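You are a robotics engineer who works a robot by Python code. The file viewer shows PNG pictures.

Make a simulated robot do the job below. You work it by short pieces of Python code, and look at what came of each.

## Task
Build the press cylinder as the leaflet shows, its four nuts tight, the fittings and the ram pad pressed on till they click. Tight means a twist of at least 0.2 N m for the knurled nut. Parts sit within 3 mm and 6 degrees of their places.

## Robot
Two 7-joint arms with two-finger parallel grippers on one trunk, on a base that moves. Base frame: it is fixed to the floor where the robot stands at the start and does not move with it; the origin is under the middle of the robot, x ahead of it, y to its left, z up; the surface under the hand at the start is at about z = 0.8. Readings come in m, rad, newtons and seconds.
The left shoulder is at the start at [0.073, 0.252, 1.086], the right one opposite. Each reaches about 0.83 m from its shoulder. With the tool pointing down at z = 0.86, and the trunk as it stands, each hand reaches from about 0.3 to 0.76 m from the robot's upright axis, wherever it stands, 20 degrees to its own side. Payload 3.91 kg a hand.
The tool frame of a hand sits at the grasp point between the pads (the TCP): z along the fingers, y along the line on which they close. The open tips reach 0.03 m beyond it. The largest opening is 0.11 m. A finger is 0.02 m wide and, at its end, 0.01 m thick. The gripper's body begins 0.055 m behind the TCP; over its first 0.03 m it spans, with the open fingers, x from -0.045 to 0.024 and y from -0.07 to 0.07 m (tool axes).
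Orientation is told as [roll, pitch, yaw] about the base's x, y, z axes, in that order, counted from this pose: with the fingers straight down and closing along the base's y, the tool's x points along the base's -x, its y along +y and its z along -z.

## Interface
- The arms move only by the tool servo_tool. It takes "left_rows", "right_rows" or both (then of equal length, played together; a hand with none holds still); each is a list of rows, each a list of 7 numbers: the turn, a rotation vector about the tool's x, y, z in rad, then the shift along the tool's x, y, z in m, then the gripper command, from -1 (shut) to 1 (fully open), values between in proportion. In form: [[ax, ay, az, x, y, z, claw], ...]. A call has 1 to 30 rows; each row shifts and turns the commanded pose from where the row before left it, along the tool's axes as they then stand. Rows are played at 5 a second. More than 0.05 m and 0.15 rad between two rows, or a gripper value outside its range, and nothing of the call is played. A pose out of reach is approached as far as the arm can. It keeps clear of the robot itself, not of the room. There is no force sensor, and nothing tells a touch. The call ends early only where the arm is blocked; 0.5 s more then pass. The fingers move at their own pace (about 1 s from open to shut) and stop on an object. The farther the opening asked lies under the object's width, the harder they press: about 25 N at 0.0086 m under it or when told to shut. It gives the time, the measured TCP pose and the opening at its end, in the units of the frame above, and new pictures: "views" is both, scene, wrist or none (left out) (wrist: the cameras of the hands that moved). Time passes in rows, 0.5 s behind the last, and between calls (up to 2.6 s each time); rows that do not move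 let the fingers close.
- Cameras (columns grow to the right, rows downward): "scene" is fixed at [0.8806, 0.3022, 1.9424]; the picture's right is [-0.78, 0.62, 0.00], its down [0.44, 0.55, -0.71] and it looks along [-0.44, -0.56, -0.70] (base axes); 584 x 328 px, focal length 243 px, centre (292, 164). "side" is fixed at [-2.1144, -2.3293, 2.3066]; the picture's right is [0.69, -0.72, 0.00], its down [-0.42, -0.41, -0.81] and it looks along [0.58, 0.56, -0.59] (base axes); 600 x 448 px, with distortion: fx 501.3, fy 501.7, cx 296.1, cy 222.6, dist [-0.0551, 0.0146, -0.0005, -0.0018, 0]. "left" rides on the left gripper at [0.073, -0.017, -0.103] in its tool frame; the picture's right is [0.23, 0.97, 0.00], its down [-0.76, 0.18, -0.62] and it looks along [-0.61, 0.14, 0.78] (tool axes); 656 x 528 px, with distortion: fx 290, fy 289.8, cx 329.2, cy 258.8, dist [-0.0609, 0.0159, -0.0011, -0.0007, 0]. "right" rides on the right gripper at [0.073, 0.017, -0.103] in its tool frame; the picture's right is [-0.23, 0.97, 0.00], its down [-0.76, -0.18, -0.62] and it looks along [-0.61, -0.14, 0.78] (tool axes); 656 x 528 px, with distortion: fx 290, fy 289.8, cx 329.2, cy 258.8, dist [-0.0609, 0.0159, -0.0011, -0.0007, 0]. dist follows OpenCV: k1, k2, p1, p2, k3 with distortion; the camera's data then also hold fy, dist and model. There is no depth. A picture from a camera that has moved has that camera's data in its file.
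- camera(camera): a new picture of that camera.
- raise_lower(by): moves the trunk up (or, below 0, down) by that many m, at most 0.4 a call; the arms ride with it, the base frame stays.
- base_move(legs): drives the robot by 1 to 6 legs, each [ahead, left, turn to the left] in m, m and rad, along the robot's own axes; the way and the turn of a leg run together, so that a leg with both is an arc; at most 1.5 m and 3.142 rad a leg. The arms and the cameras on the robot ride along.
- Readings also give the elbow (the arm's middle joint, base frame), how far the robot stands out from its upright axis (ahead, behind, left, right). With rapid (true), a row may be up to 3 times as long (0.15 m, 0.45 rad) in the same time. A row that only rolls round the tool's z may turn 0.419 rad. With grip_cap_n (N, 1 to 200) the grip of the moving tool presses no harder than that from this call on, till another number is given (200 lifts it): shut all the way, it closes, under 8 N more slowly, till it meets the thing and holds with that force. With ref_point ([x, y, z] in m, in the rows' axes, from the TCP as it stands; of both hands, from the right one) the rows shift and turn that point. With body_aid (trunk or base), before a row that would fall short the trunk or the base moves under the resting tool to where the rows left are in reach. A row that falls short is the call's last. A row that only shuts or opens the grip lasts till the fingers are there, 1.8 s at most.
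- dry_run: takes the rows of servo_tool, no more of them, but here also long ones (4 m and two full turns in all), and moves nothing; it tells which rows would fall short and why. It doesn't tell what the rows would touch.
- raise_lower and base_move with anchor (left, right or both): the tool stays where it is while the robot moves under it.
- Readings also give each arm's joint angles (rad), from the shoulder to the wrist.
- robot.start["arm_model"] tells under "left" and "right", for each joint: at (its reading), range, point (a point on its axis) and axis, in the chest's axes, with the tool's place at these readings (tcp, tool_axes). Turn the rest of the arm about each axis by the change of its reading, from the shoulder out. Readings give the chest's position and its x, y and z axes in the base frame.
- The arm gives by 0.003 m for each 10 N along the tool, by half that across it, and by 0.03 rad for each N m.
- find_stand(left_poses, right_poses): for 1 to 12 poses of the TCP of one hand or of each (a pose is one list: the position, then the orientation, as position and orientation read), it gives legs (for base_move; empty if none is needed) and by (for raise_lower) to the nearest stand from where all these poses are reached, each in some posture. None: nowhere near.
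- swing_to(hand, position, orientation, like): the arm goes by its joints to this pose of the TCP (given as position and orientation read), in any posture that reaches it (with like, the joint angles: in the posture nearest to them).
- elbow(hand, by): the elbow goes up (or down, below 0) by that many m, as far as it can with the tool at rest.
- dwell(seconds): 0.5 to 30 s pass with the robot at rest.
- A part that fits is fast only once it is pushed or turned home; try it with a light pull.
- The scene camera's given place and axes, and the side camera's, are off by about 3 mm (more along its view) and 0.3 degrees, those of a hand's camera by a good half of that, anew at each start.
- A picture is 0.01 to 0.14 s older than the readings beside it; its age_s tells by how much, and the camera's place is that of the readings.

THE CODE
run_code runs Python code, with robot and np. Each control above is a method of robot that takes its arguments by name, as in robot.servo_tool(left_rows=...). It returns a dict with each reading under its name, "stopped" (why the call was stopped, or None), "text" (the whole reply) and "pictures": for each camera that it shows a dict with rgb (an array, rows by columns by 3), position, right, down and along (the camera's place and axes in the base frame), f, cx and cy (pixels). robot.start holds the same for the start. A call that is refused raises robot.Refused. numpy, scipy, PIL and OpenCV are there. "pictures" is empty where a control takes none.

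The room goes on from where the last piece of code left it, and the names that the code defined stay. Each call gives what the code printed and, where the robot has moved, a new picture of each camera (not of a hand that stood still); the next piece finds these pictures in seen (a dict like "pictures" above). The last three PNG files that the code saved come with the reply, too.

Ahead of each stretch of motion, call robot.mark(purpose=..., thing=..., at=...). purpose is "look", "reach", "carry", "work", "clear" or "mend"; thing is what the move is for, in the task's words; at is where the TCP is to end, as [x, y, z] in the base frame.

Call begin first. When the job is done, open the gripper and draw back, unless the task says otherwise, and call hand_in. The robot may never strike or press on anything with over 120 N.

Request:
begin()

```text
The code runs in /workdir/runs/start0.
t: 0.0
left_position: [0.4601, -0.0153, 1.2073]
left_orientation: [0.0, -0.002, 0.002]
left_grip_width: 0.1099
left_joint angles: [2.62, 0.052, -1.297, 1.185, -1.168, 2.011, -1.843]
left_elbow: [0.3594, 0.241, 1.2577]
right_position: [0.3131, -0.3878, 1.162]
right_orientation: [0.0, 0.001, -0.001]
right_grip_width: 0.1102
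right_joint angles: [0.688, 1.988, 0.501, 2.056, -0.862, 1.89, -2.461]
right_elbow: [0.0767, -0.5508, 1.2347]
trunk travel left (down, up): [-0.35, 0.164]
robot x, y, heading: [0.0016, -0.0011, 0.002]
stands out: [0.506, 0.306, 0.316, 0.63]
chest position: [0.0557, -0.0002, 1.0961]
chest axes: [[0.8595, 0.0, -0.5112], [0.0, 1.0, 0.0], [0.5112, 0.0, 0.8595]]
at 0 s; pictures: scene, right, left, side
```

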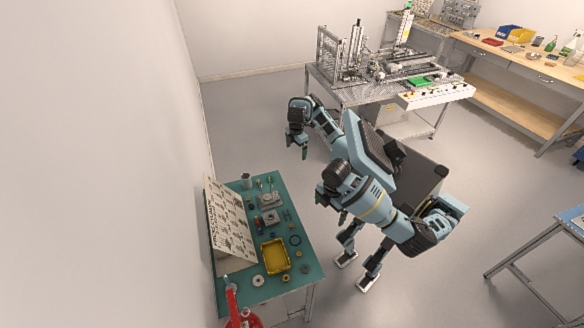

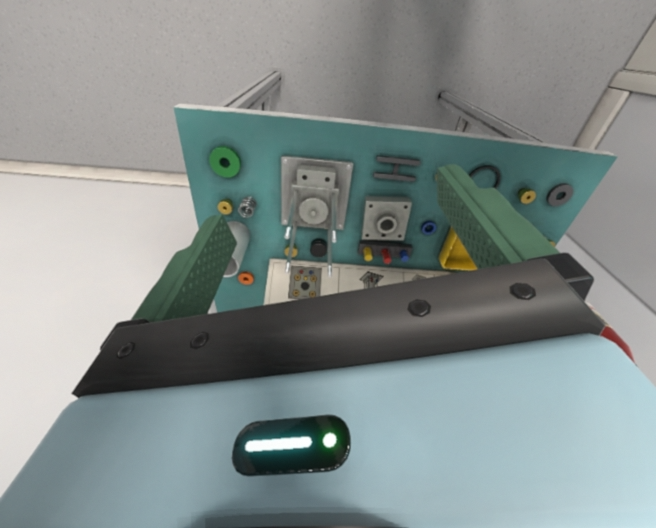

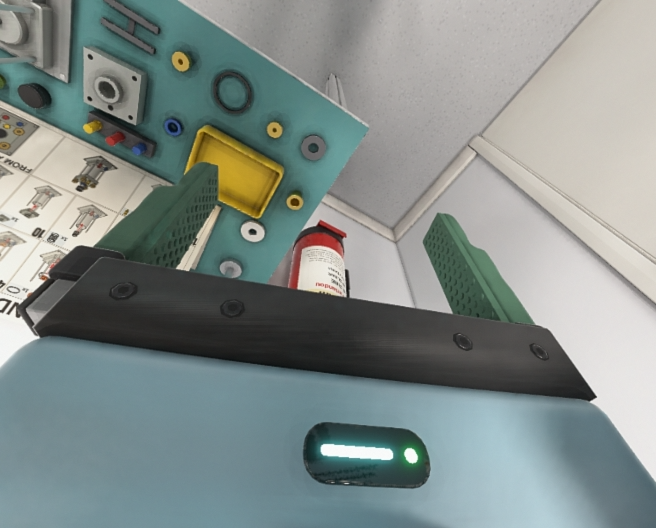

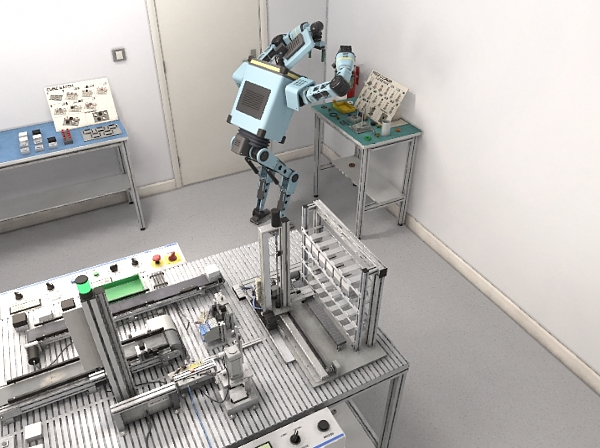

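```python
import cv2, json
from PIL import Image
print(robot.start.keys())
P=robot.start['pictures']
for k,v in P.items():
    print(k,{a:(b if a!='rgb' else b.shape) for a,b in v.items()})
print(robot.start['arm_model'])
def crop(im,x0,y0,x1,y1,s,name):
    c=im[y0:y1,x0:x1]
    c=cv2.resize(c,None,fx=s,fy=s,interpolation=cv2.INTER_CUBIC)
    Image.fromarray(c).save(name)
crop(P['scene']['rgb'],190,160,340,320,7,'a.png')
crop(P['right']['rgb'],160,90,630,320,3,'b.png')
crop(P['left']['rgb'],0,0,380,330,3,'c.png')
```

```text
dict_keys(['stopped', 'text', 't', 'left_position', 'left_orientation', 'left_grip_width', 'left_joint angles', 'left_elbow', 'right_position', 'right_orientation', 'right_grip_width', 'right_joint angles', 'right_elbow', 'trunk travel left (down, up)', 'robot x, y, heading', 'stands out', 'chest position', 'chest axes', 'pictures', 'arm_model'])
scene {'position': array([0.8806, 0.3022, 1.9424]), 'right': array([-0.7849,  0.6196,  0.    ]), 'down': array([ 0.4357,  0.552 , -0.711 ]), 'along': array([-0.4405, -0.558 , -0.7032]), 'f': 243.1, 'cx': 292.0, 'cy': 164.0, 'age_s': 0.021, 'rgb': (328, 584, 3)}
right {'position': array([ 0.2382, -0.3708,  1.2654]), 'right': array([ 2.265e-01,  9.740e-01, -6.000e-04]), 'down': array([ 0.761 , -0.1766,  0.6243]), 'along': array([ 0.608 , -0.1419, -0.7811]), 'f': 290.0, 'cx': 329.2, 'cy': 258.8, 'fy': 289.8, 'dist': array([-0.0609,  0.0159, -0.0011, -0.0007,  0.    ]), 'model': 'radial', 'age_s': 0.039, 'rgb': (528, 656, 3)}
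left {'position': array([ 0.3877, -0.0322,  1.3106]), 'right': array([-0.2292,  0.9734, -0.0017]), 'down': array([0.762 , 0.1805, 0.622 ]), 'along': array([ 0.6057,  0.1413, -0.783 ]), 'f': 290.0, 'cx': 329.2, 'cy': 258.8, 'fy': 289.8, 'dist': array([-0.0609,  0.0159, -0.0011, -0.0007,  0.    ]), 'model': 'radial', 'age_s': 0.021, 'rgb': (528, 656, 3)}
side {'position': array([-2.1144, -2.3293,  2.3066]), 'right': array([ 0.6947, -0.7193,  0.    ]), 'down': array([-0.4226, -0.4082, -0.8092]), 'along': array([ 0.582 ,  0.5621, -0.5876]), 'f': 501.3, 'cx': 296.1, 'cy': 222.6, 'fy': 501.7, 'dist': array([-0.0551,  0.0146, -0.0005, -0.0018,  0.    ]), 'model': 'radial', 'age_s': 0.047, 'rgb': (448, 600, 3)}
{'left': {'at': [2.61939, 0.05253, -1.29608, 1.18578, -1.16745, 2.00992, -1.84324], 'range': [[-1.15192, 2.96706], [-0.40143, 2.56563], [-2.56563, 2.56563], [0.03491, 2.51327], [-2.86234, 2.86234], [-2.00713, 2.00713], [-3.00197, 3.00197]], 'point': [[0.02, 0.182, 0.0], [0.02, 0.252, 0.0], [0.0697, 0.2572, 0.0864], [0.1795, 0.2406, 0.2934], [0.195, 0.1673, 0.3637], [0.1934, -0.0147, 0.4663], [0.2216, -0.0147, 0.4191]], 'axis': [[0.0, -1.0, 0.0], [-0.8667, 0.0, 0.4988], [-0.4981, -0.0525, -0.8655], [0.8413, -0.2708, -0.4677], [0.0074, 0.8711, -0.4911], [0.8273, 0.2705, 0.4923], [-0.5115, 0.0007, 0.8593]], 'slides': [False, False, False, False, False, False, False], 'tcp': [0.2906, -0.0148, 0.3031], 'tool_axes': [[-0.8593, -0.0015, -0.5115], [-0.0009, 1.0, -0.0013], [0.5115, -0.0007, -0.8593]]}, 'right': {'at': [0.68818, 1.98758, 0.50091, 2.056, -0.86149, 1.89089, -2.46004], 'range': [[-1.15192, 2.96706], [-0.40143, 2.56563], [-2.56563, 2.56563], [0.03491, 2.51327], [-2.86234, 2.86234], [-2.00713, 2.00713], [-3.00197, 3.00197]], 'point': [[0.02, -0.182, 0.0], [0.02, -0.252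, 0.0], [-0.0057, -0.3433, 0.0312], [-0.0536, -0.5505, 0.1309], [-0.0084, -0.5132, 0.2154], [0.0903, -0.3882, 0.3505], [0.1184, -0.3882, 0.3033]], 'axis': [[0.0, -1.0, 0.0], [-0.7724, 0.0, -0.6352], [-0.2571, -0.9144, 0.3127], [-0.8804, 0.3551, 0.3144], [0.4724, 0.5985, 0.647], [-0.5418, 0.7762, -0.3224], [0.5112, -0.0002, -0.8595]], 'slides': [False, False, False, False, False, False, False], 'tcp': [0.1874, -0.3882, 0.1872], 'tool_axes': [[-0.8595, -0.0006, -0.5112], [-0.0004, 1.0, -0.0005], [0.5112, -0.0002, -0.8595]]}}
at 0 s; pictures: a.png, b.png, c.png
```

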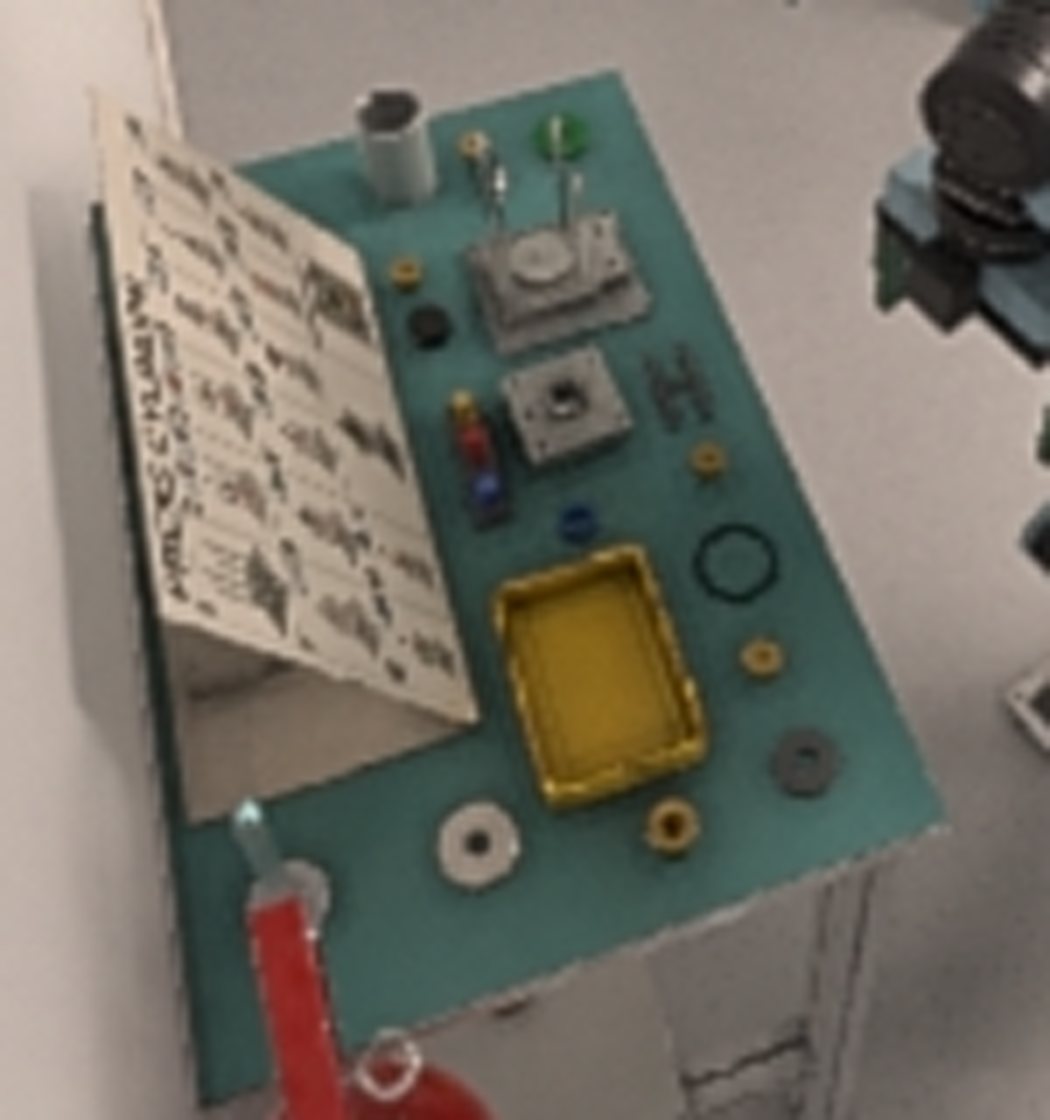

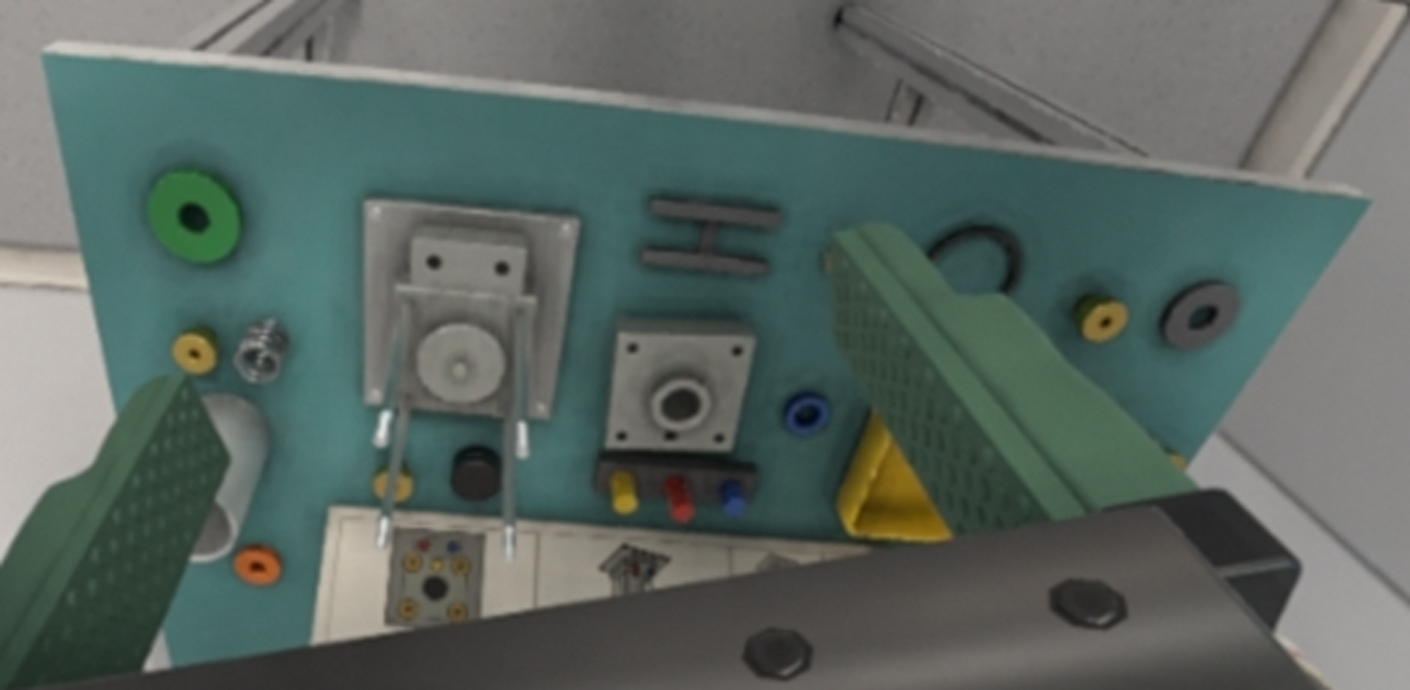

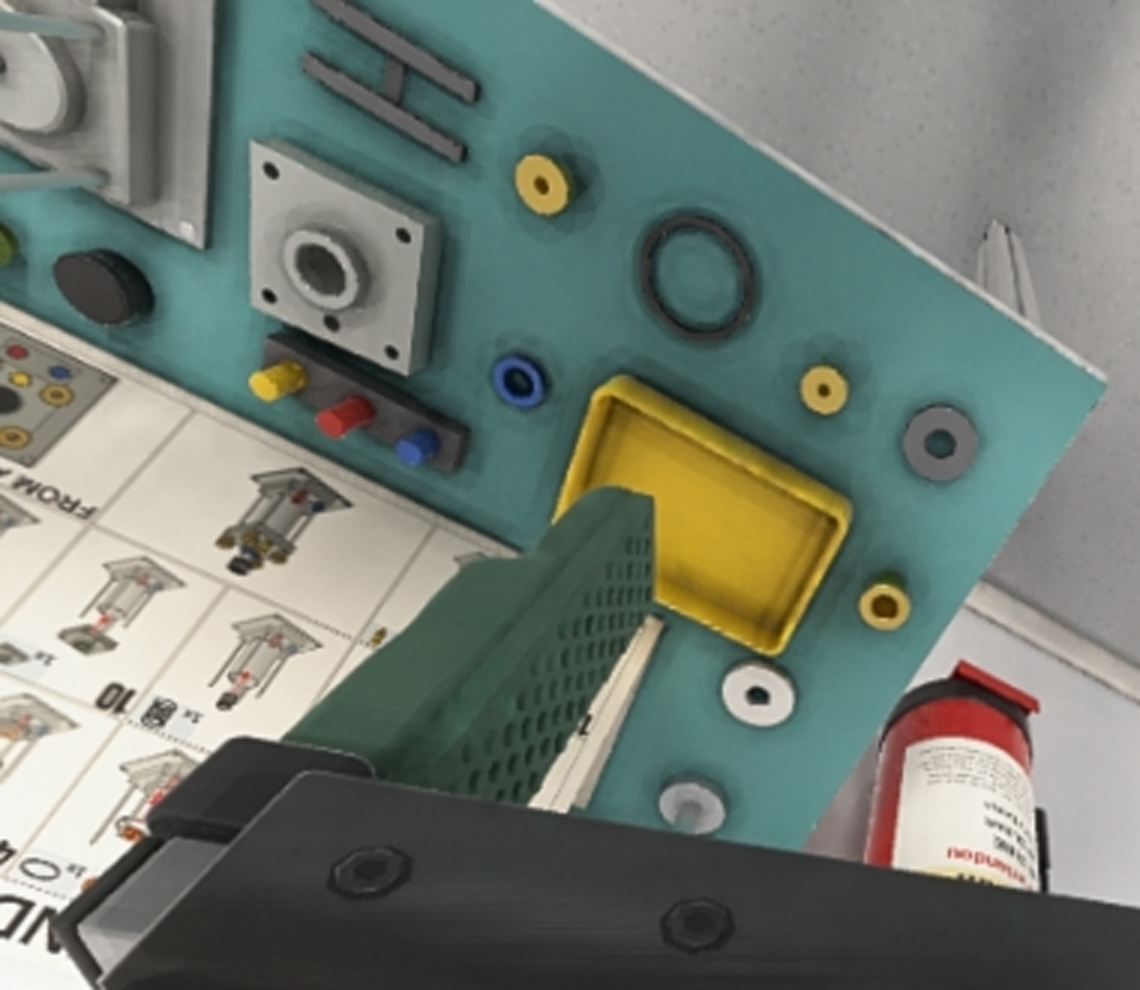

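```python
from scipy.spatial.transform import Rotation as Rot
np.set_printoptions(precision=4,suppress=True,linewidth=160)
def KD(c):
    K=np.array([[c['f'],0,c['cx']],[0,c.get('fy',c['f']),c['cy']],[0,0,1.]])
    return K,np.array(c.get('dist',np.zeros(5)),float)
def camR(c):
    R=np.array([c['right'],c['down'],c['along']],float).T
    u,s,vt=np.linalg.svd(R); return u@vt
def ray(c,uv):
    K,D=KD(c)
    p=cv2.undistortPointsIter(np.array(uv,float).reshape(-1,1,2),K,D,None,None,(cv2.TERM_CRITERIA_COUNT|cv2.TERM_CRITERIA_EPS,50,1e-10)).reshape(-1,2)
    d=np.c_[p,np.ones(len(p))]@camR(c).T
    d/=np.linalg.norm(d,axis=1)[:,None]
    return d[0] if np.ndim(uv)==1 else d
def onz(c,uv,z):
    d=ray(c,uv); o=np.array(c['position'])
    if d.ndim==1: return o+d*(z-o[2])/d[2]
    return o+d*((z-o[2])/d[:,2])[:,None]
def proj(c,X):
    X=np.array(X,float); sh=X.shape
    p=(X.reshape(-1,3)-np.array(c['position']))@camR(c)
    K,D=KD(c)
    zz=np.where(p[:,2]>1e-4,p[:,2],np.nan)
    x=p[:,0]/zz;y=p[:,1]/zz
    r2=x*x+y*y
    r2=np.where(r2>3.5,np.nan,r2)
    k=1+D[0]*r2+D[1]*r2*r2+D[4]*r2**3
    xd=x*k+2*D[2]*x*y+D[3]*(r2+2*x*x); yd=y*k+D[2]*(r2+2*y*y)+2*D[3]*x*y
    return np.c_[K[0,0]*xd+K[0,2],K[1,1]*yd+K[1,2]].reshape(sh[:-1]+(2,))
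def tri(obs):
    A=np.zeros((3,3));b=np.zeros(3)
    for c,uv in obs:
        d=ray(c,uv);M=np.eye(3)-np.outer(d,d);A+=M;b+=M@np.array(c['position'])
    X=np.linalg.solve(A,b)
    return X,[np.round(proj(c,X)-np.array(uv),1) for c,uv in obs]
def rect(c,O,U,V,w,h,res):
    uu,vv=np.meshgrid(np.arange(int(round(w/res)))*res,np.arange(int(round(h/res)))*res)
    X=np.array(O)+uu[...,None]*np.array(U)+vv[...,None]*np.array(V)
    m=np.nan_to_num(proj(c,X),nan=-10).astype(np.float32)
    return cv2.remap(c['rgb'],m[...,0],m[...,1],cv2.INTER_CUBIC)
def save(im,n): Image.fromarray(np.ascontiguousarray(im)).save(n)
S0,R0,L0,D0=P['scene'],P['right'],P['left'],P['side']
rp=lambda x,y:(160+(x-1)/3,90+(y-1)/3)
lp=lambda x,y:((x-1)/3,(y-1)/3)
sp=lambda x,y:(190+(x-3)/7,160+(y-3)/7)
for n,o in dict(corner=[(R0,rp(1369,203)),(L0,lp(1106,381)),(S0,sp(946,822))],
  corner2=[(R0,rp(46,53)),(S0,sp(617,70))],
  washer=[(R0,rp(1201,316)),(L0,lp(940,444)),(S0,sp(805,760))],
  blue=[(R0,rp(806,415)),(L0,lp(519,381)),(S0,sp(577,523))],
  nut=[(R0,rp(1105,322)),(L0,lp(824,390)),(S0,sp(762,656))],
  cap=[(R0,rp(737,351)),(L0,lp(403,236))],
  leafBL=[(L0,lp(657,620)),(S0,sp(478,720))],
  leafBR=[(R0,rp(330,508)),(S0,sp(357,248))],
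  ).items(): print(n,*tri(o))
crop(D0['rgb'],310,55,430,155,9,'a.png')
```

```text
corner [0.4976 0.0607 0.7979] [array([-1.4, -0.6]), array([0.2, 2.1]), array([ 0.4, -0.4])]
corner2 [ 0.271  -0.6151  0.8025] [array([-1.8,  1.8]), array([0.5, 0.3])]
washer [ 0.5475 -0.0233  0.8072] [array([-1. ,  0.6]), array([0.3, 0.3]), array([ 0.3, -0.1])]
blue [ 0.566  -0.258   0.8066] [array([-1.2,  0.5]), array([0.5, 1. ]), array([ 0.5, -0. ])]
nut [ 0.529  -0.0902  0.8224] [array([-1. ,  0.5]), array([-0. ,  0.5]), array([ 0.4, -0. ])]
cap [ 0.498  -0.2991  0.8287] [array([-0.1,  0.5]), array([ 0.3, -0.5])]
leafBL [ 0.7034 -0.1835  0.8007] [array([ 0.1, -0. ]), array([-0., -0.])]
leafBR [ 0.5681 -0.5745  0.811 ] [array([-1.5,  1.4]), array([0.5, 0.5])]
at 0 s; pictures: a.png
```

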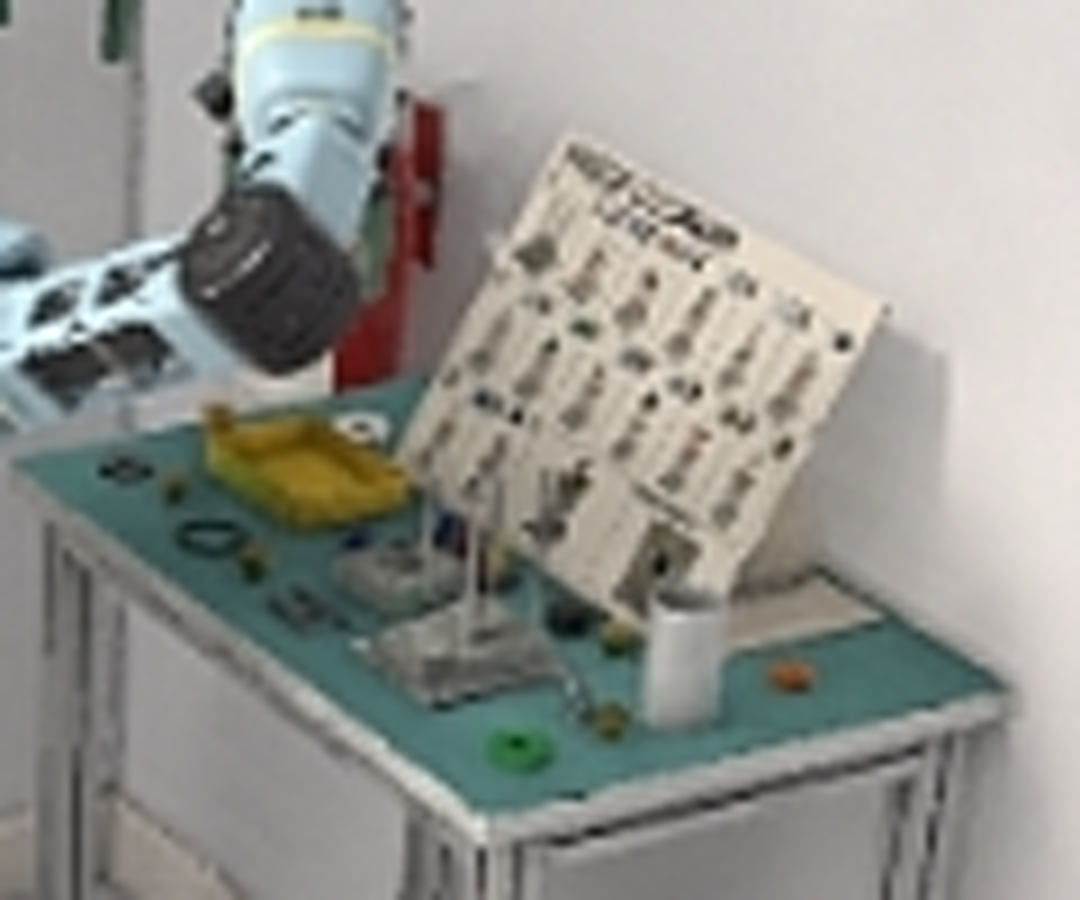

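```python
dp=lambda x,y:(310+(x-4)/9,55+(y-4)/9)
TL,e=tri([(S0,sp(163,616)),(D0,dp(568,132))]);print(TL,e)
TR,e=tri([(S0,sp(92,88)),(D0,dp(890,310))]);print(TR,e)
BL=np.array([0.7034,-0.1835,0.802]);BR=np.array([0.5681,-0.5745,0.803])
th=np.radians(-18.6)
A_=np.array([np.cos(th),np.sin(th),0]);L_=np.array([-np.sin(th),np.cos(th),0]);Z=np.array([0,0,1.])
O=np.array([0.4976,0.0607,0.8])+L_*0.02+A_*0.5
ims=[rect(c,O+Z*0.005,-L_,-A_,0.76,0.52,0.0007) for c in (R0,L0,S0)]
save(ims[0],'a.png');save(ims[1],'b.png')
U=(TR-TL)/np.linalg.norm(TR-TL);V=(BL-TL);V-=U*(V@U);print(np.linalg.norm(TR-TL),np.linalg.norm(V));V/=np.linalg.norm(V);print(U,V)
save(rect(L0,TL-U*.01-V*.01,U,V,0.45,0.34,0.0004),'c.png')
```

```text
[ 0.8538 -0.2283  1.0737] [array([-2.3, -0.7]), array([-1.2,  0.4])]
[ 0.719  -0.6293  1.0683] [array([-1.5, -0.7]), array([-1.1,  0.6])]
0.4230695924730948 0.31366240504559556
[-0.3186 -0.9478 -0.0128] [-0.4705  0.1698 -0.8659]
at 0 s; pictures: a.png, b.png, c.png
```

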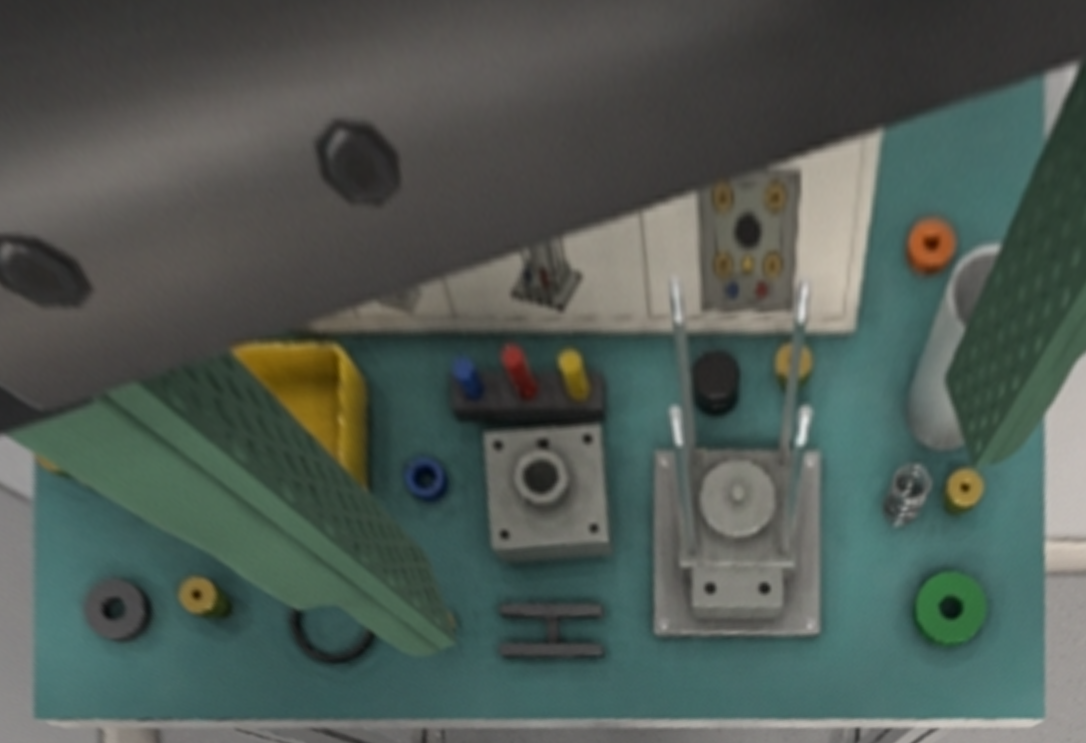

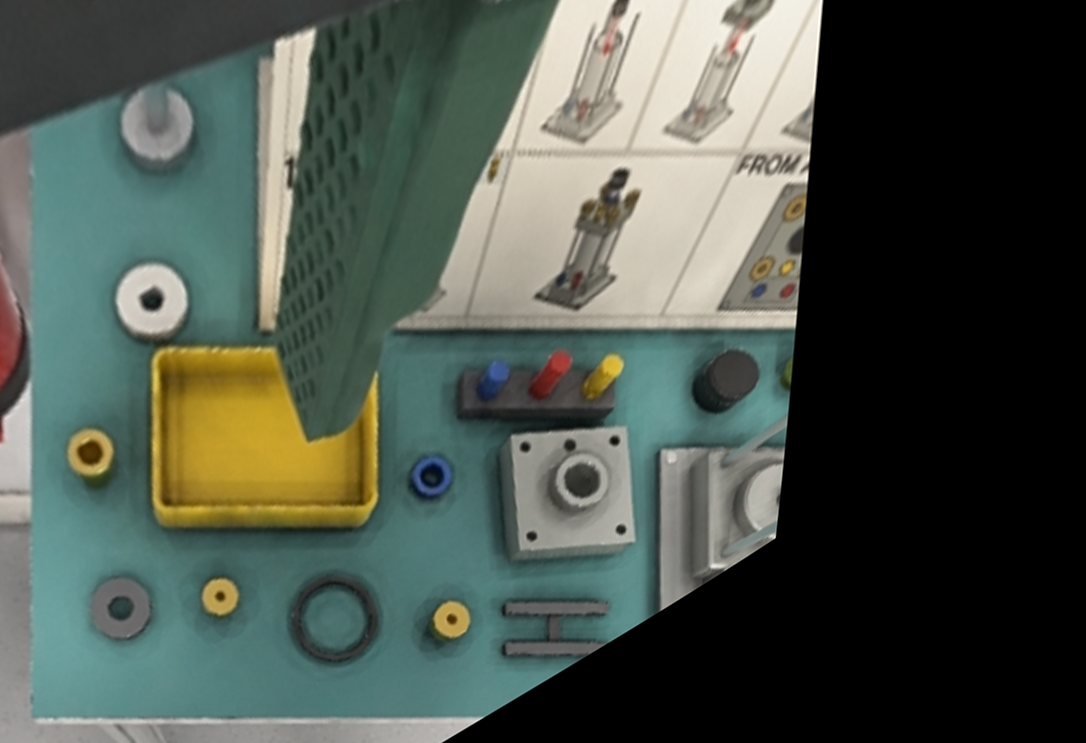

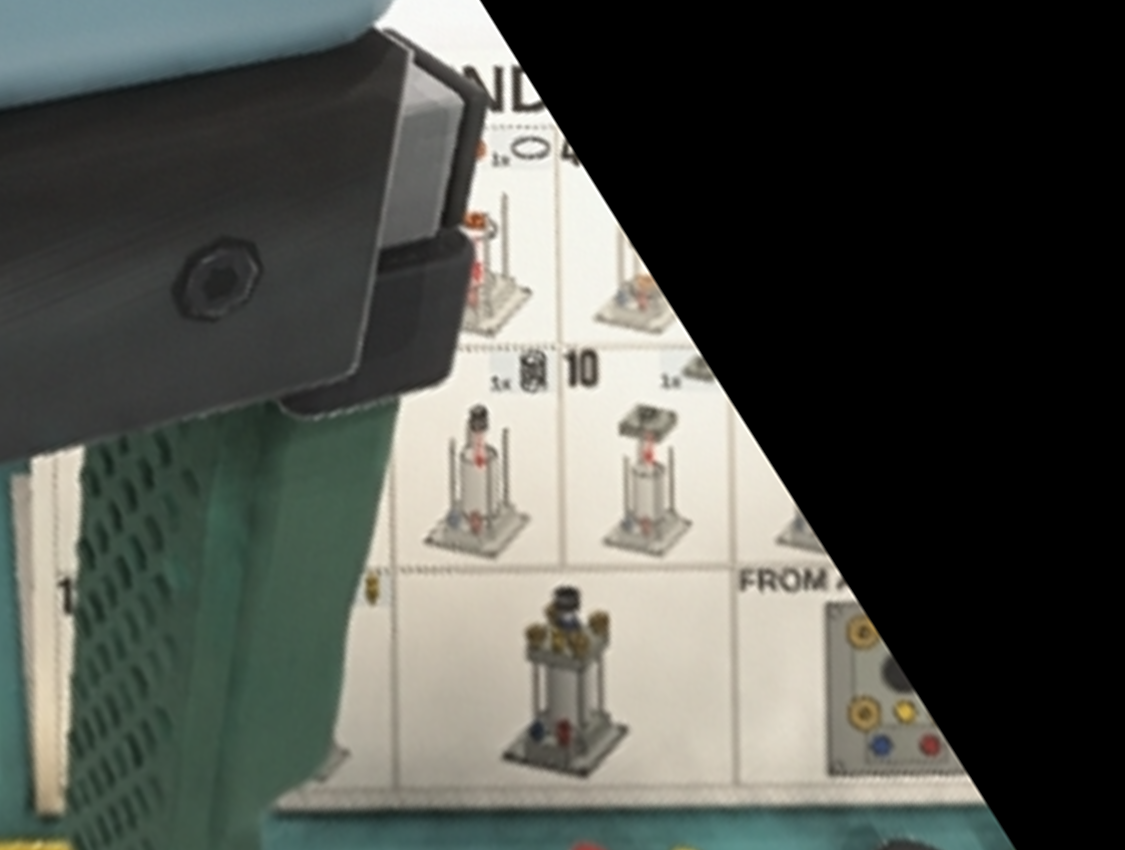

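```python
from scipy.optimize import least_squares
AM=robot.start['arm_model']
R00=np.diag([-1.,1,-1])
def ori2R(o): return Rot.from_euler('xyz',o).as_matrix()@R00
def R2ori(R): return Rot.from_matrix(R@R00.T).as_euler('xyz')
def fk_chest(h,q):
    m=AM[h];R=np.eye(3);t=np.zeros(3);pts=[];axs=[]
    for i in range(7):
        p=np.array(m['point'][i]);a=np.array(m['axis'][i]);a=a/np.linalg.norm(a)
        pts.append(R@p+t);axs.append(R@a)
        Ri=cv2.Rodrigues(a*(q[i]-m['at'][i]))[0]
        t=t+R@(p-Ri@p);R=R@Ri
    return R@np.array(m['tcp'])+t,R@np.array(m['tool_axes']).T,np.array(pts),np.array(axs)
def chest(r): return np.array(r['chest position']),np.array(r['chest axes']).T
def fk(h,q,ch):
    p,R,pts,axs=fk_chest(h,q);return ch[0]+ch[1]@p,ch[1]@R,ch[0]+pts@ch[1].T,axs@ch[1].T
st=robot.start
for h in('left','right'):
    p,R,pts,_=fk(h,st[h+'_joint angles'],chest(st));print(p,R2ori(R));print(pts)
def ik(h,p,R,ch,q0,margin=0.05,it=60):
    rg=np.array(AM[h]['range']);lo=rg[:,0]+margin;hi=rg[:,1]-margin
    q=np.clip(np.array(q0,float),lo,hi)
    for k in range(it):
        pp,RR,pts,axs=fk(h,q,ch)
        e=np.r_[p-pp,0.3*Rot.from_matrix(R@RR.T).as_rotvec()]
        if np.linalg.norm(e)<3e-4:break
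        J=np.r_[np.cross(axs,pp-pts).T,0.3*axs.T]
        for _ in range(3):
            dq=J.T@np.linalg.solve(J@J.T+1e-4*np.eye(6),e)
            bl=((q<=lo+1e-6)&(dq<0))|((q>=hi-1e-6)&(dq>0))
            if not bl.any():break
            J[:,bl]=0
        dq*=min(1,0.3/np.abs(dq).max()) if np.abs(dq).max()>0 else 0
        q=np.clip(q+dq,lo,hi)
    return q,np.linalg.norm(e)
def B(X): X=np.array(X);return np.array([X@A_,X@L_,X[...,2]]).T
def W(a,l,z): return A_*a+L_*l+Z*z
for n,o in dict(rodFR=[(R0,rp(385,417)),(S0,sp(557,120))],rodFL=[(R0,rp(522,450)),(S0,sp(575,178))],
  cap=[(R0,rp(681,404)),(L0,lp(320,267))],pad=[(R0,rp(475,477)),(L0,lp(92,287))],red=[(R0,rp(682,513)),(L0,lp(331,424))],
  yel=[(R0,rp(624,504)),(L0,lp(262,386))],blu=[(R0,rp(733,506)),(L0,lp(411,451))],
  tube=[(S0,sp(388,108)),(D0,dp(686,603))],white=[(S0,sp(478,845)),(L0,lp(758,694))],pist=[(S0,sp(290,895)),(L0,lp(692,806))],
  ).items():
    X,e=tri(o);print(n,B(X),e)
crop(D0['rgb'],220,10,440,250,4,'a.png')
crop(R0['rgb'],200,135,420,290,6,'b.png')
```

```text
[ 0.4605 -0.0149  1.2081] [ 0.0012 -0.0009  0.0026]
[[ 0.0729  0.1818  1.0859]
 [ 0.0729  0.2518  1.0859]
 [ 0.1597  0.2569  1.1348]
 [ 0.3599  0.2402  1.2567]
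 [ 0.4092  0.1669  1.3091]
 [ 0.4603 -0.0151  1.398 ]
 [ 0.4605 -0.015   1.343 ]]
[ 0.3127 -0.3883  1.1612] [-0.0004 -0.0009  0.0014]
[[ 0.0729 -0.1822  1.0859]
 [ 0.0729 -0.2522  1.0859]
 [ 0.0668 -0.3435  1.1259]
 [ 0.0766 -0.5506  1.2361]
 [ 0.1586 -0.5133  1.2856]
 [ 0.3125 -0.3883  1.3512]
 [ 0.3126 -0.3883  1.2963]]
rodFR [ 0.5508 -0.3123  0.9581] [array([-3.3,  3.4]), array([0.9, 0.7])]
rodFL [ 0.5565 -0.2513  0.9618] [array([-1.4,  1.5]), array([0.4, 0.3])]
cap [ 0.5975 -0.1523  0.841 ] [array([-0.1,  0.3]), array([ 0.2, -0.3])]
pad [ 0.678  -0.2655  0.8196] [array([-0.2,  0.8]), array([ 0.6, -0.8])]
red [ 0.6729 -0.1354  0.8452] [array([-0. ,  0.2]), array([ 0.1, -0.2])]
yel [ 0.6728 -0.1719  0.8413] [array([-0.1,  0.4]), array([ 0.3, -0.4])]
blu [ 0.6734 -0.1001  0.833 ] [array([-0. ,  0.1]), array([ 0.1, -0.1])]
tube [ 0.6751 -0.4305  0.904 ] [array([-0.6, -0.2]), array([-0.5,  0.2])]
white [0.7446 0.1299 0.8005] [array([0.1, 0.1]), array([-0.2,  0. ])]
pist [0.8619 0.1241 0.8085] [array([0.3, 0.4]), array([-0.9,  0.2])]
at 0 s; pictures: a.png, b.png
```

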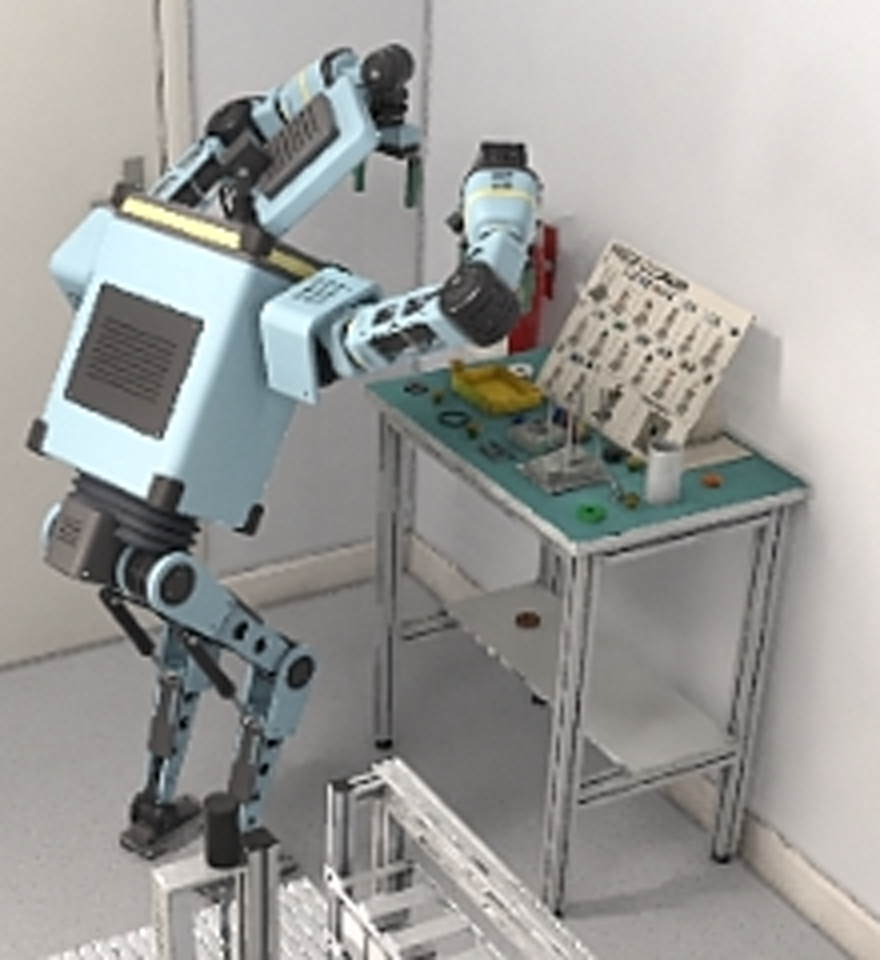

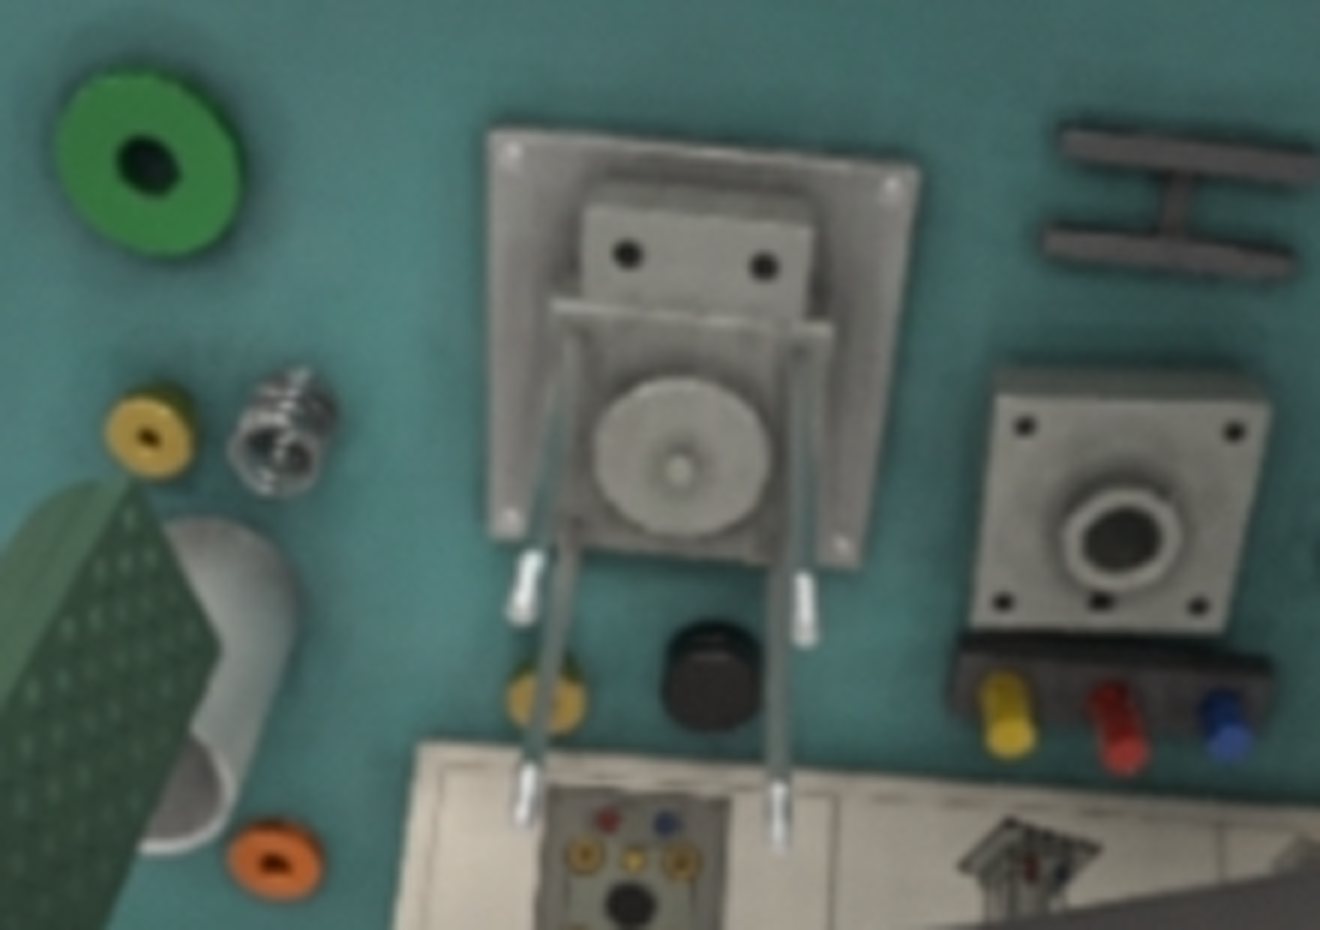

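```python
def Rz(a): return Rot.from_euler('z',a).as_matrix()
def TR_(yaw,pitch=0,roll=0):  # bench-relative, degrees; pitch>0 tilts fingers ahead
    return Rz(th+np.radians(yaw))@Rot.from_euler('y',-np.radians(pitch)).as_matrix()@Rot.from_euler('x',np.radians(roll)).as_matrix()@R00
ch0=chest(st)
def chest_at(a,l,dz=0,dth=0):
    R=Rz(th+dth);return W(a,l,dz)+R@ch0[0],R@ch0[1]
def yawrange(h,p,ch):
    out=[]
    q0=np.array([1.2,0.8,-0.8,1.3,-0.5,1.3,0.]) if h=='left' else np.array([1.2,0.8,0.3,1.3,-0.5,1.3,0.])
    q0=np.array(st[h+'_joint angles'])
    for y in (0,):
        q,e=ik(h,p,TR_(y),ch,q0,it=150);out.append((np.round(q,2),round(e,4)))
    return out
for (a,l) in [(0.12,-0.17),(0.17,-0.17),(0.17,-0.22)]:
    ch=chest_at(a,l);print('stand',a,l)
    for h,p in [('left',(0.862,0.124,0.86)),('left',(0.585,-0.281,0.88)),('left',(0.585,-0.281,1.0)),('left',(0.585,-0.281,1.13)),('left',(0.527,0.15,0.83)),
                ('right',(0.585,-0.281,0.88)),('right',(0.585,-0.281,1.0)),('right',(0.585,-0.281,1.13)),('right',(0.77,-0.41,0.83)),('right',(0.527,-0.43,0.83)),('right',(0.67,-0.1,0.85))]:
        print(h,p,yawrange(h,W(*p),ch))
r=robot.find_stand(left_poses=[list(W(*p))+list(R2ori(TR_(0))) for p in [(0.862,0.124,0.86),(0.585,-0.281,0.88),(0.585,-0.281,1.13),(0.527,0.15,0.83)]],
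  right_poses=[list(W(*p))+list(R2ori(TR_(0))) for p in [(0.77,-0.41,0.83),(0.585,-0.281,0.88),(0.585,-0.281,1.13),(0.67,-0.1,0.85)]])
print(r['text'])
```

```text
stand 0.12 -0.17
left (0.862, 0.124, 0.86) [(array([ 2.06,  0.26, -1.6 ,  0.43, -1.57,  1.46, -2.95]), np.float64(0.0291))]
left (0.585, -0.281, 0.88) [(array([ 2.14, -0.1 , -1.66,  1.37, -1.52,  1.49, -1.68]), np.float64(0.0001))]
left (0.585, -0.281, 1.0) [(array([ 2.33, -0.1 , -1.52,  1.31, -1.37,  1.65, -1.71]), np.float64(0.0001))]
left (0.585, -0.281, 1.13) [(array([ 2.53, -0.18, -1.39,  1.06, -1.24,  1.85, -1.82]), np.float64(0.0))]
left (0.527, 0.15, 0.83) [(array([ 1.91,  1.23, -1.57,  2.19, -1.73,  1.46, -2.17]), np.float64(0.0))]
right (0.585, -0.281, 0.88) [(array([-0.85,  2.52,  1.3 ,  1.96, -1.49,  1.34, -1.78]), np.float64(0.0275))]
right (0.585, -0.281, 1.0) [(array([-0.84,  2.52,  1.66,  1.89, -1.37,  1.67, -1.78]), np.float64(0.0406))]
right (0.585, -0.281, 1.13) [(array([-0.32,  2.52,  1.34,  1.72, -0.98,  1.6 , -1.95]), np.float64(0.0621))]
right (0.77, -0.41, 0.83) [(array([-1.1 ,  2.52,  1.49,  1.28, -1.59,  1.38, -2.48]), np.float64(0.0319))]
right (0.527, -0.43, 0.83) [(array([-0.36,  2.44,  0.48,  2.21, -1.46,  0.81, -1.96]), np.float64(0.0))]
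right (0.67, -0.1, 0.85) [(array([-1.1 ,  2.52,  1.6 ,  1.72, -1.7 ,  1.42, -1.57]), np.float64(0.2694))]
stand 0.17 -0.17
left (0.862, 0.124, 0.86) [(array([ 2.04,  0.41, -1.54,  0.71, -1.61,  1.53, -2.84]), np.float64(0.0002))]
left (0.585, -0.281, 0.88) [(array([ 2.16, -0.08, -1.67,  1.55, -1.52,  1.47, -1.52]), np.float64(0.0001))]
left (0.585, -0.281, 1.0) [(array([ 2.34, -0.08, -1.51,  1.5 , -1.34,  1.63, -1.55]), np.float64(0.0))]
left (0.585, -0.281, 1.13) [(array([ 2.55, -0.13, -1.36,  1.27, -1.18,  1.83, -1.65]), np.float64(0.0))]
left (0.527, 0.15, 0.83) [(array([ 1.89,  1.33, -1.58,  2.36, -1.77,  1.45, -2.1 ]), np.float64(0.0003))]
right (0.585, -0.281, 0.88) [(array([-1.1 ,  2.52,  1.6 ,  2.12, -1.62,  1.58, -1.64]), np.float64(0.0549))]
right (0.585, -0.281, 1.0) [(array([-0.79,  2.52,  1.63,  2.05, -1.31,  1.64, -1.66]), np.float64(0.0202))]
right (0.585, -0.281, 1.13) [(array([-0.26,  2.52,  1.36,  1.86, -0.91,  1.58, -1.87]), np.float64(0.0388))]
right (0.77, -0.41, 0.83) [(array([-1.02,  2.52,  1.35,  1.38, -1.52,  1.36, -2.39]), np.float64(0.0001))]
right (0.527, -0.43, 0.83) [(array([-0.31,  2.39,  0.44,  2.39, -1.61,  0.82, -1.79]), np.float64(0.0))]
right (0.67, -0.1, 0.85) [(array([-1.1 ,  2.52,  1.58,  1.95, -1.71,  1.32, -1.65]), np.float64(0.189))]
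stand 0.17 -0.22
left (0.862, 0.124, 0.86) [(array([ 2.05,  0.46, -1.58,  0.64, -1.57,  1.51, -2.95]), np.float64(0.0008))]
left (0.585, -0.281, 0.88) [(array([ 2.15,  0.07, -1.66,  1.72, -1.54,  1.48, -1.5 ]), np.float64(0.0))]
left (0.585, -0.281, 1.0) [(array([ 2.33,  0.07, -1.5 ,  1.67, -1.34,  1.64, -1.53]), np.float64(0.0))]
left (0.585, -0.281, 1.13) [(array([ 2.53,  0.02, -1.34,  1.45, -1.17,  1.84, -1.61]), np.float64(0.0))]
left (0.527, 0.15, 0.83) [(array([ 1.87,  1.46, -1.57,  2.31, -1.74,  1.42, -2.28]), np.float64(0.0))]
right (0.585, -0.281, 0.88) [(array([-0.83,  2.52,  1.29,  2.11, -1.51,  1.3 , -1.56]), np.float64(0.0672))]
right (0.585, -0.281, 1.0) [(array([-0.83,  2.52,  1.69,  2.02, -1.35,  1.63, -1.53]), np.float64(0.0886))]
right (0.585, -0.281, 1.13) [(array([-0.26,  2.52,  1.36,  1.83, -0.93,  1.5 , -1.76]), np.float64(0.1017))]
right (0.77, -0.41, 0.83) [(array([-1.1 ,  2.52,  1.48,  1.49, -1.62,  1.4 , -2.27]), np.float64(0.0247))]
right (0.527, -0.43, 0.83) [(array([-0.41,  2.52,  0.59,  2.38, -1.6 ,  0.83, -1.63]), np.float64(0.0))]
right (0.67, -0.1, 0.85) [(array([-1.1 ,  2.52,  1.61,  1.81, -1.71,  1.44, -1.34]), np.float64(0.3227))]
legs: [[0.15, -0.225, 0.0], [0.0, 0.0, -0.524]]
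by: 0.1
at 0 s; pictures: scene, side
```

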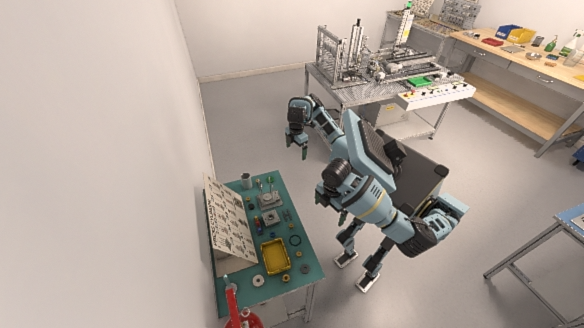

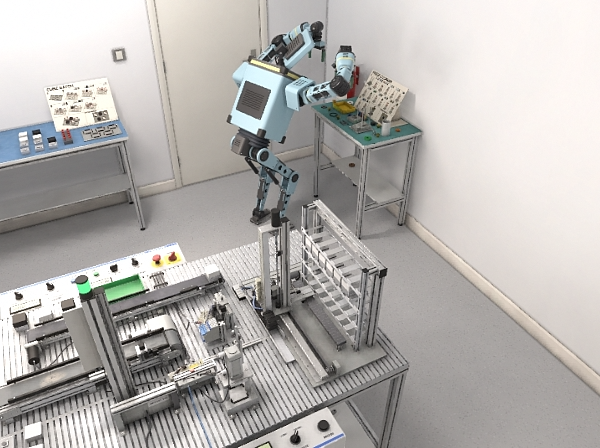

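```python
def rows_between(p0,R0_,p1,R1,g,step=0.045,astep=0.13,n=None):
    rv=Rot.from_matrix(R0_.T@R1).as_rotvec()
    if n is None: n=int(max(1,np.ceil(np.linalg.norm(p1-p0)/step),np.ceil(np.linalg.norm(rv)/astep)))
    out=[];R=R0_
    for i in range(n):
        out.append(list(rv/n)+list(R.T@(p1-p0)/n)+[g]);R=R@Rot.from_rotvec(rv/n).as_matrix()
    return [[float(x) for x in r] for r in out]
def pose(r,h): return np.array(r[h+'_position']),ori2R(r[h+'_orientation'])
p0,Rl=pose(st,'left')
for tgt,yw in [((0.405,-0.09,1.13),0),((0.405,-0.09,1.13),90),((0.405,-0.09,1.13),45),((0.36,-0.09,0.87),0),((0.405,-0.09,1.05),180)]:
    r=robot.dry_run(left_rows=rows_between(p0,Rl,np.array(tgt),Rz(np.radians(yw*0.999))@R00,1))
    print(tgt,yw,r['text'])
print(r.keys())
crop(S0['rgb'],280,80,480,300,5,'a.png')
```

```text
(0.405, -0.09, 1.13) 0 every row is in reach
(0.405, -0.09, 1.13) 90 every row is in reach
(0.405, -0.09, 1.13) 45 every row is in reach
(0.36, -0.09, 0.87) 0 every row is in reach
(0.405, -0.09, 1.05) 180 every row is in reach
dict_keys(['stopped', 'text', 'every row is in reach', 'pictures'])
at 0 s; pictures: scene, side, a.png
```

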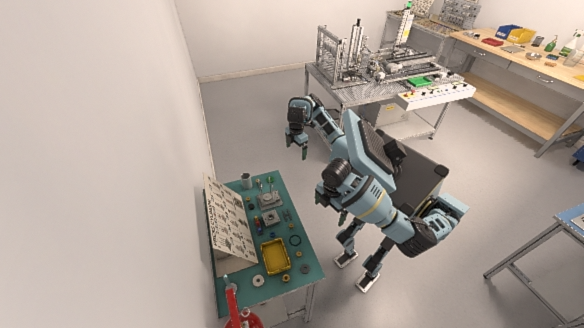

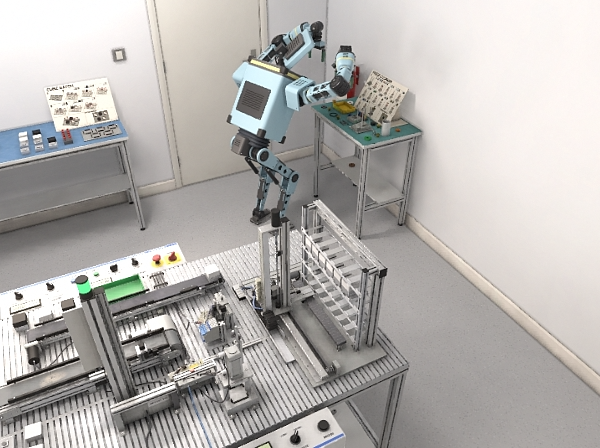

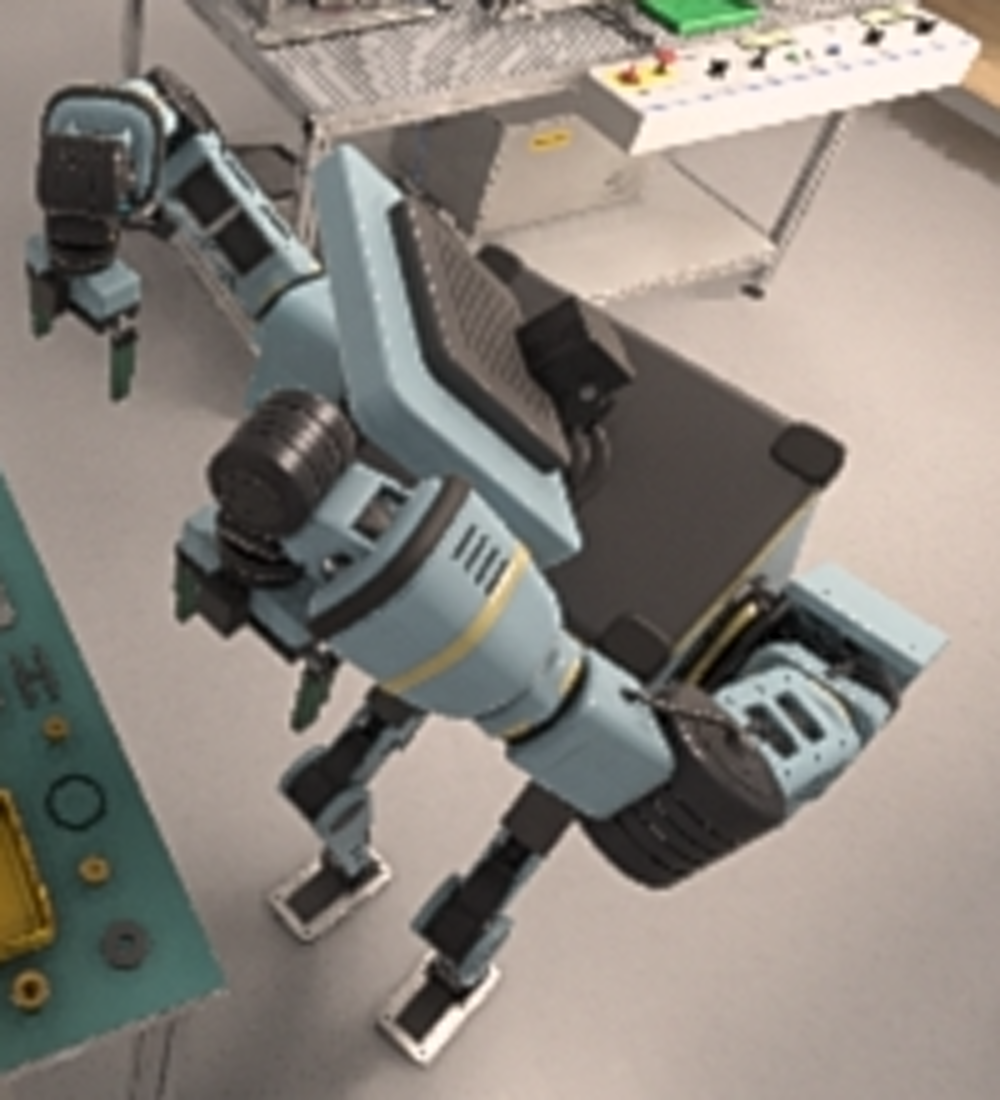

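```python
LOG=[]
def show(r):
    for h in('left','right'):
        p,R=pose(r,h)
        print(h,'B',B(p),'ori',np.round(np.degrees(R2ori(Rz(-th)@R)),2),'w',r[h+'_grip_width'],'q',np.round(r[h+'_joint angles'],2))
    print('t',r['t'],'stopped',r['stopped'],'chest',B(r['chest position']))
robot.mark(purpose='reach',thing='the bench with the press cylinder parts',at=[float(x) for x in W(0.64,-0.205,1.207)])
r=robot.base_move(legs=[[0.147,-0.2166,float(th)]])
print(r['text']);show(r);last=r
```

```text
t: 2.9
left_position: [0.5398, -0.4007, 1.2086]
left_orientation: [0.002, 0.001, -0.332]
left_grip_width: 0.1099
left_joint angles: [2.62, 0.052, -1.297, 1.185, -1.168, 2.011, -1.843]
left_elbow: [0.528, -0.1294, 1.2554]
right_position: [0.2781, -0.7065, 1.1609]
right_orientation: [-0.001, -0.001, -0.332]
right_grip_width: 0.1102
right_joint angles: [0.688, 1.988, 0.501, 2.056, -0.862, 1.89, -2.461]
right_elbow: [0.0005, -0.7831, 1.2393]
trunk travel left (down, up): [-0.35, 0.164]
robot x, y, heading: [0.1082, -0.2382, -0.334]
stands out: [0.507, 0.306, 0.316, 0.63]
chest position: [0.1634, -0.2555, 1.0958]
chest axes: [[0.8124, -0.2802, -0.5114], [0.3262, 0.9453, 0.0003], [0.4833, -0.167, 0.8594]]
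left B [ 0.6394 -0.2076  1.2086] ori [ 0.11  0.06 -0.42] w 0.1099 q [ 2.62  0.05 -1.3   1.18 -1.17  2.01 -1.84]
right B [ 0.4889 -0.5809  1.1609] ori [-0.06 -0.06 -0.42] w 0.1102 q [ 0.69  1.99  0.5   2.06 -0.86  1.89 -2.46]
t 2.9 stopped None chest [ 0.2364 -0.19    1.0958]
at 3 s; pictures: scene, right, left, side
```

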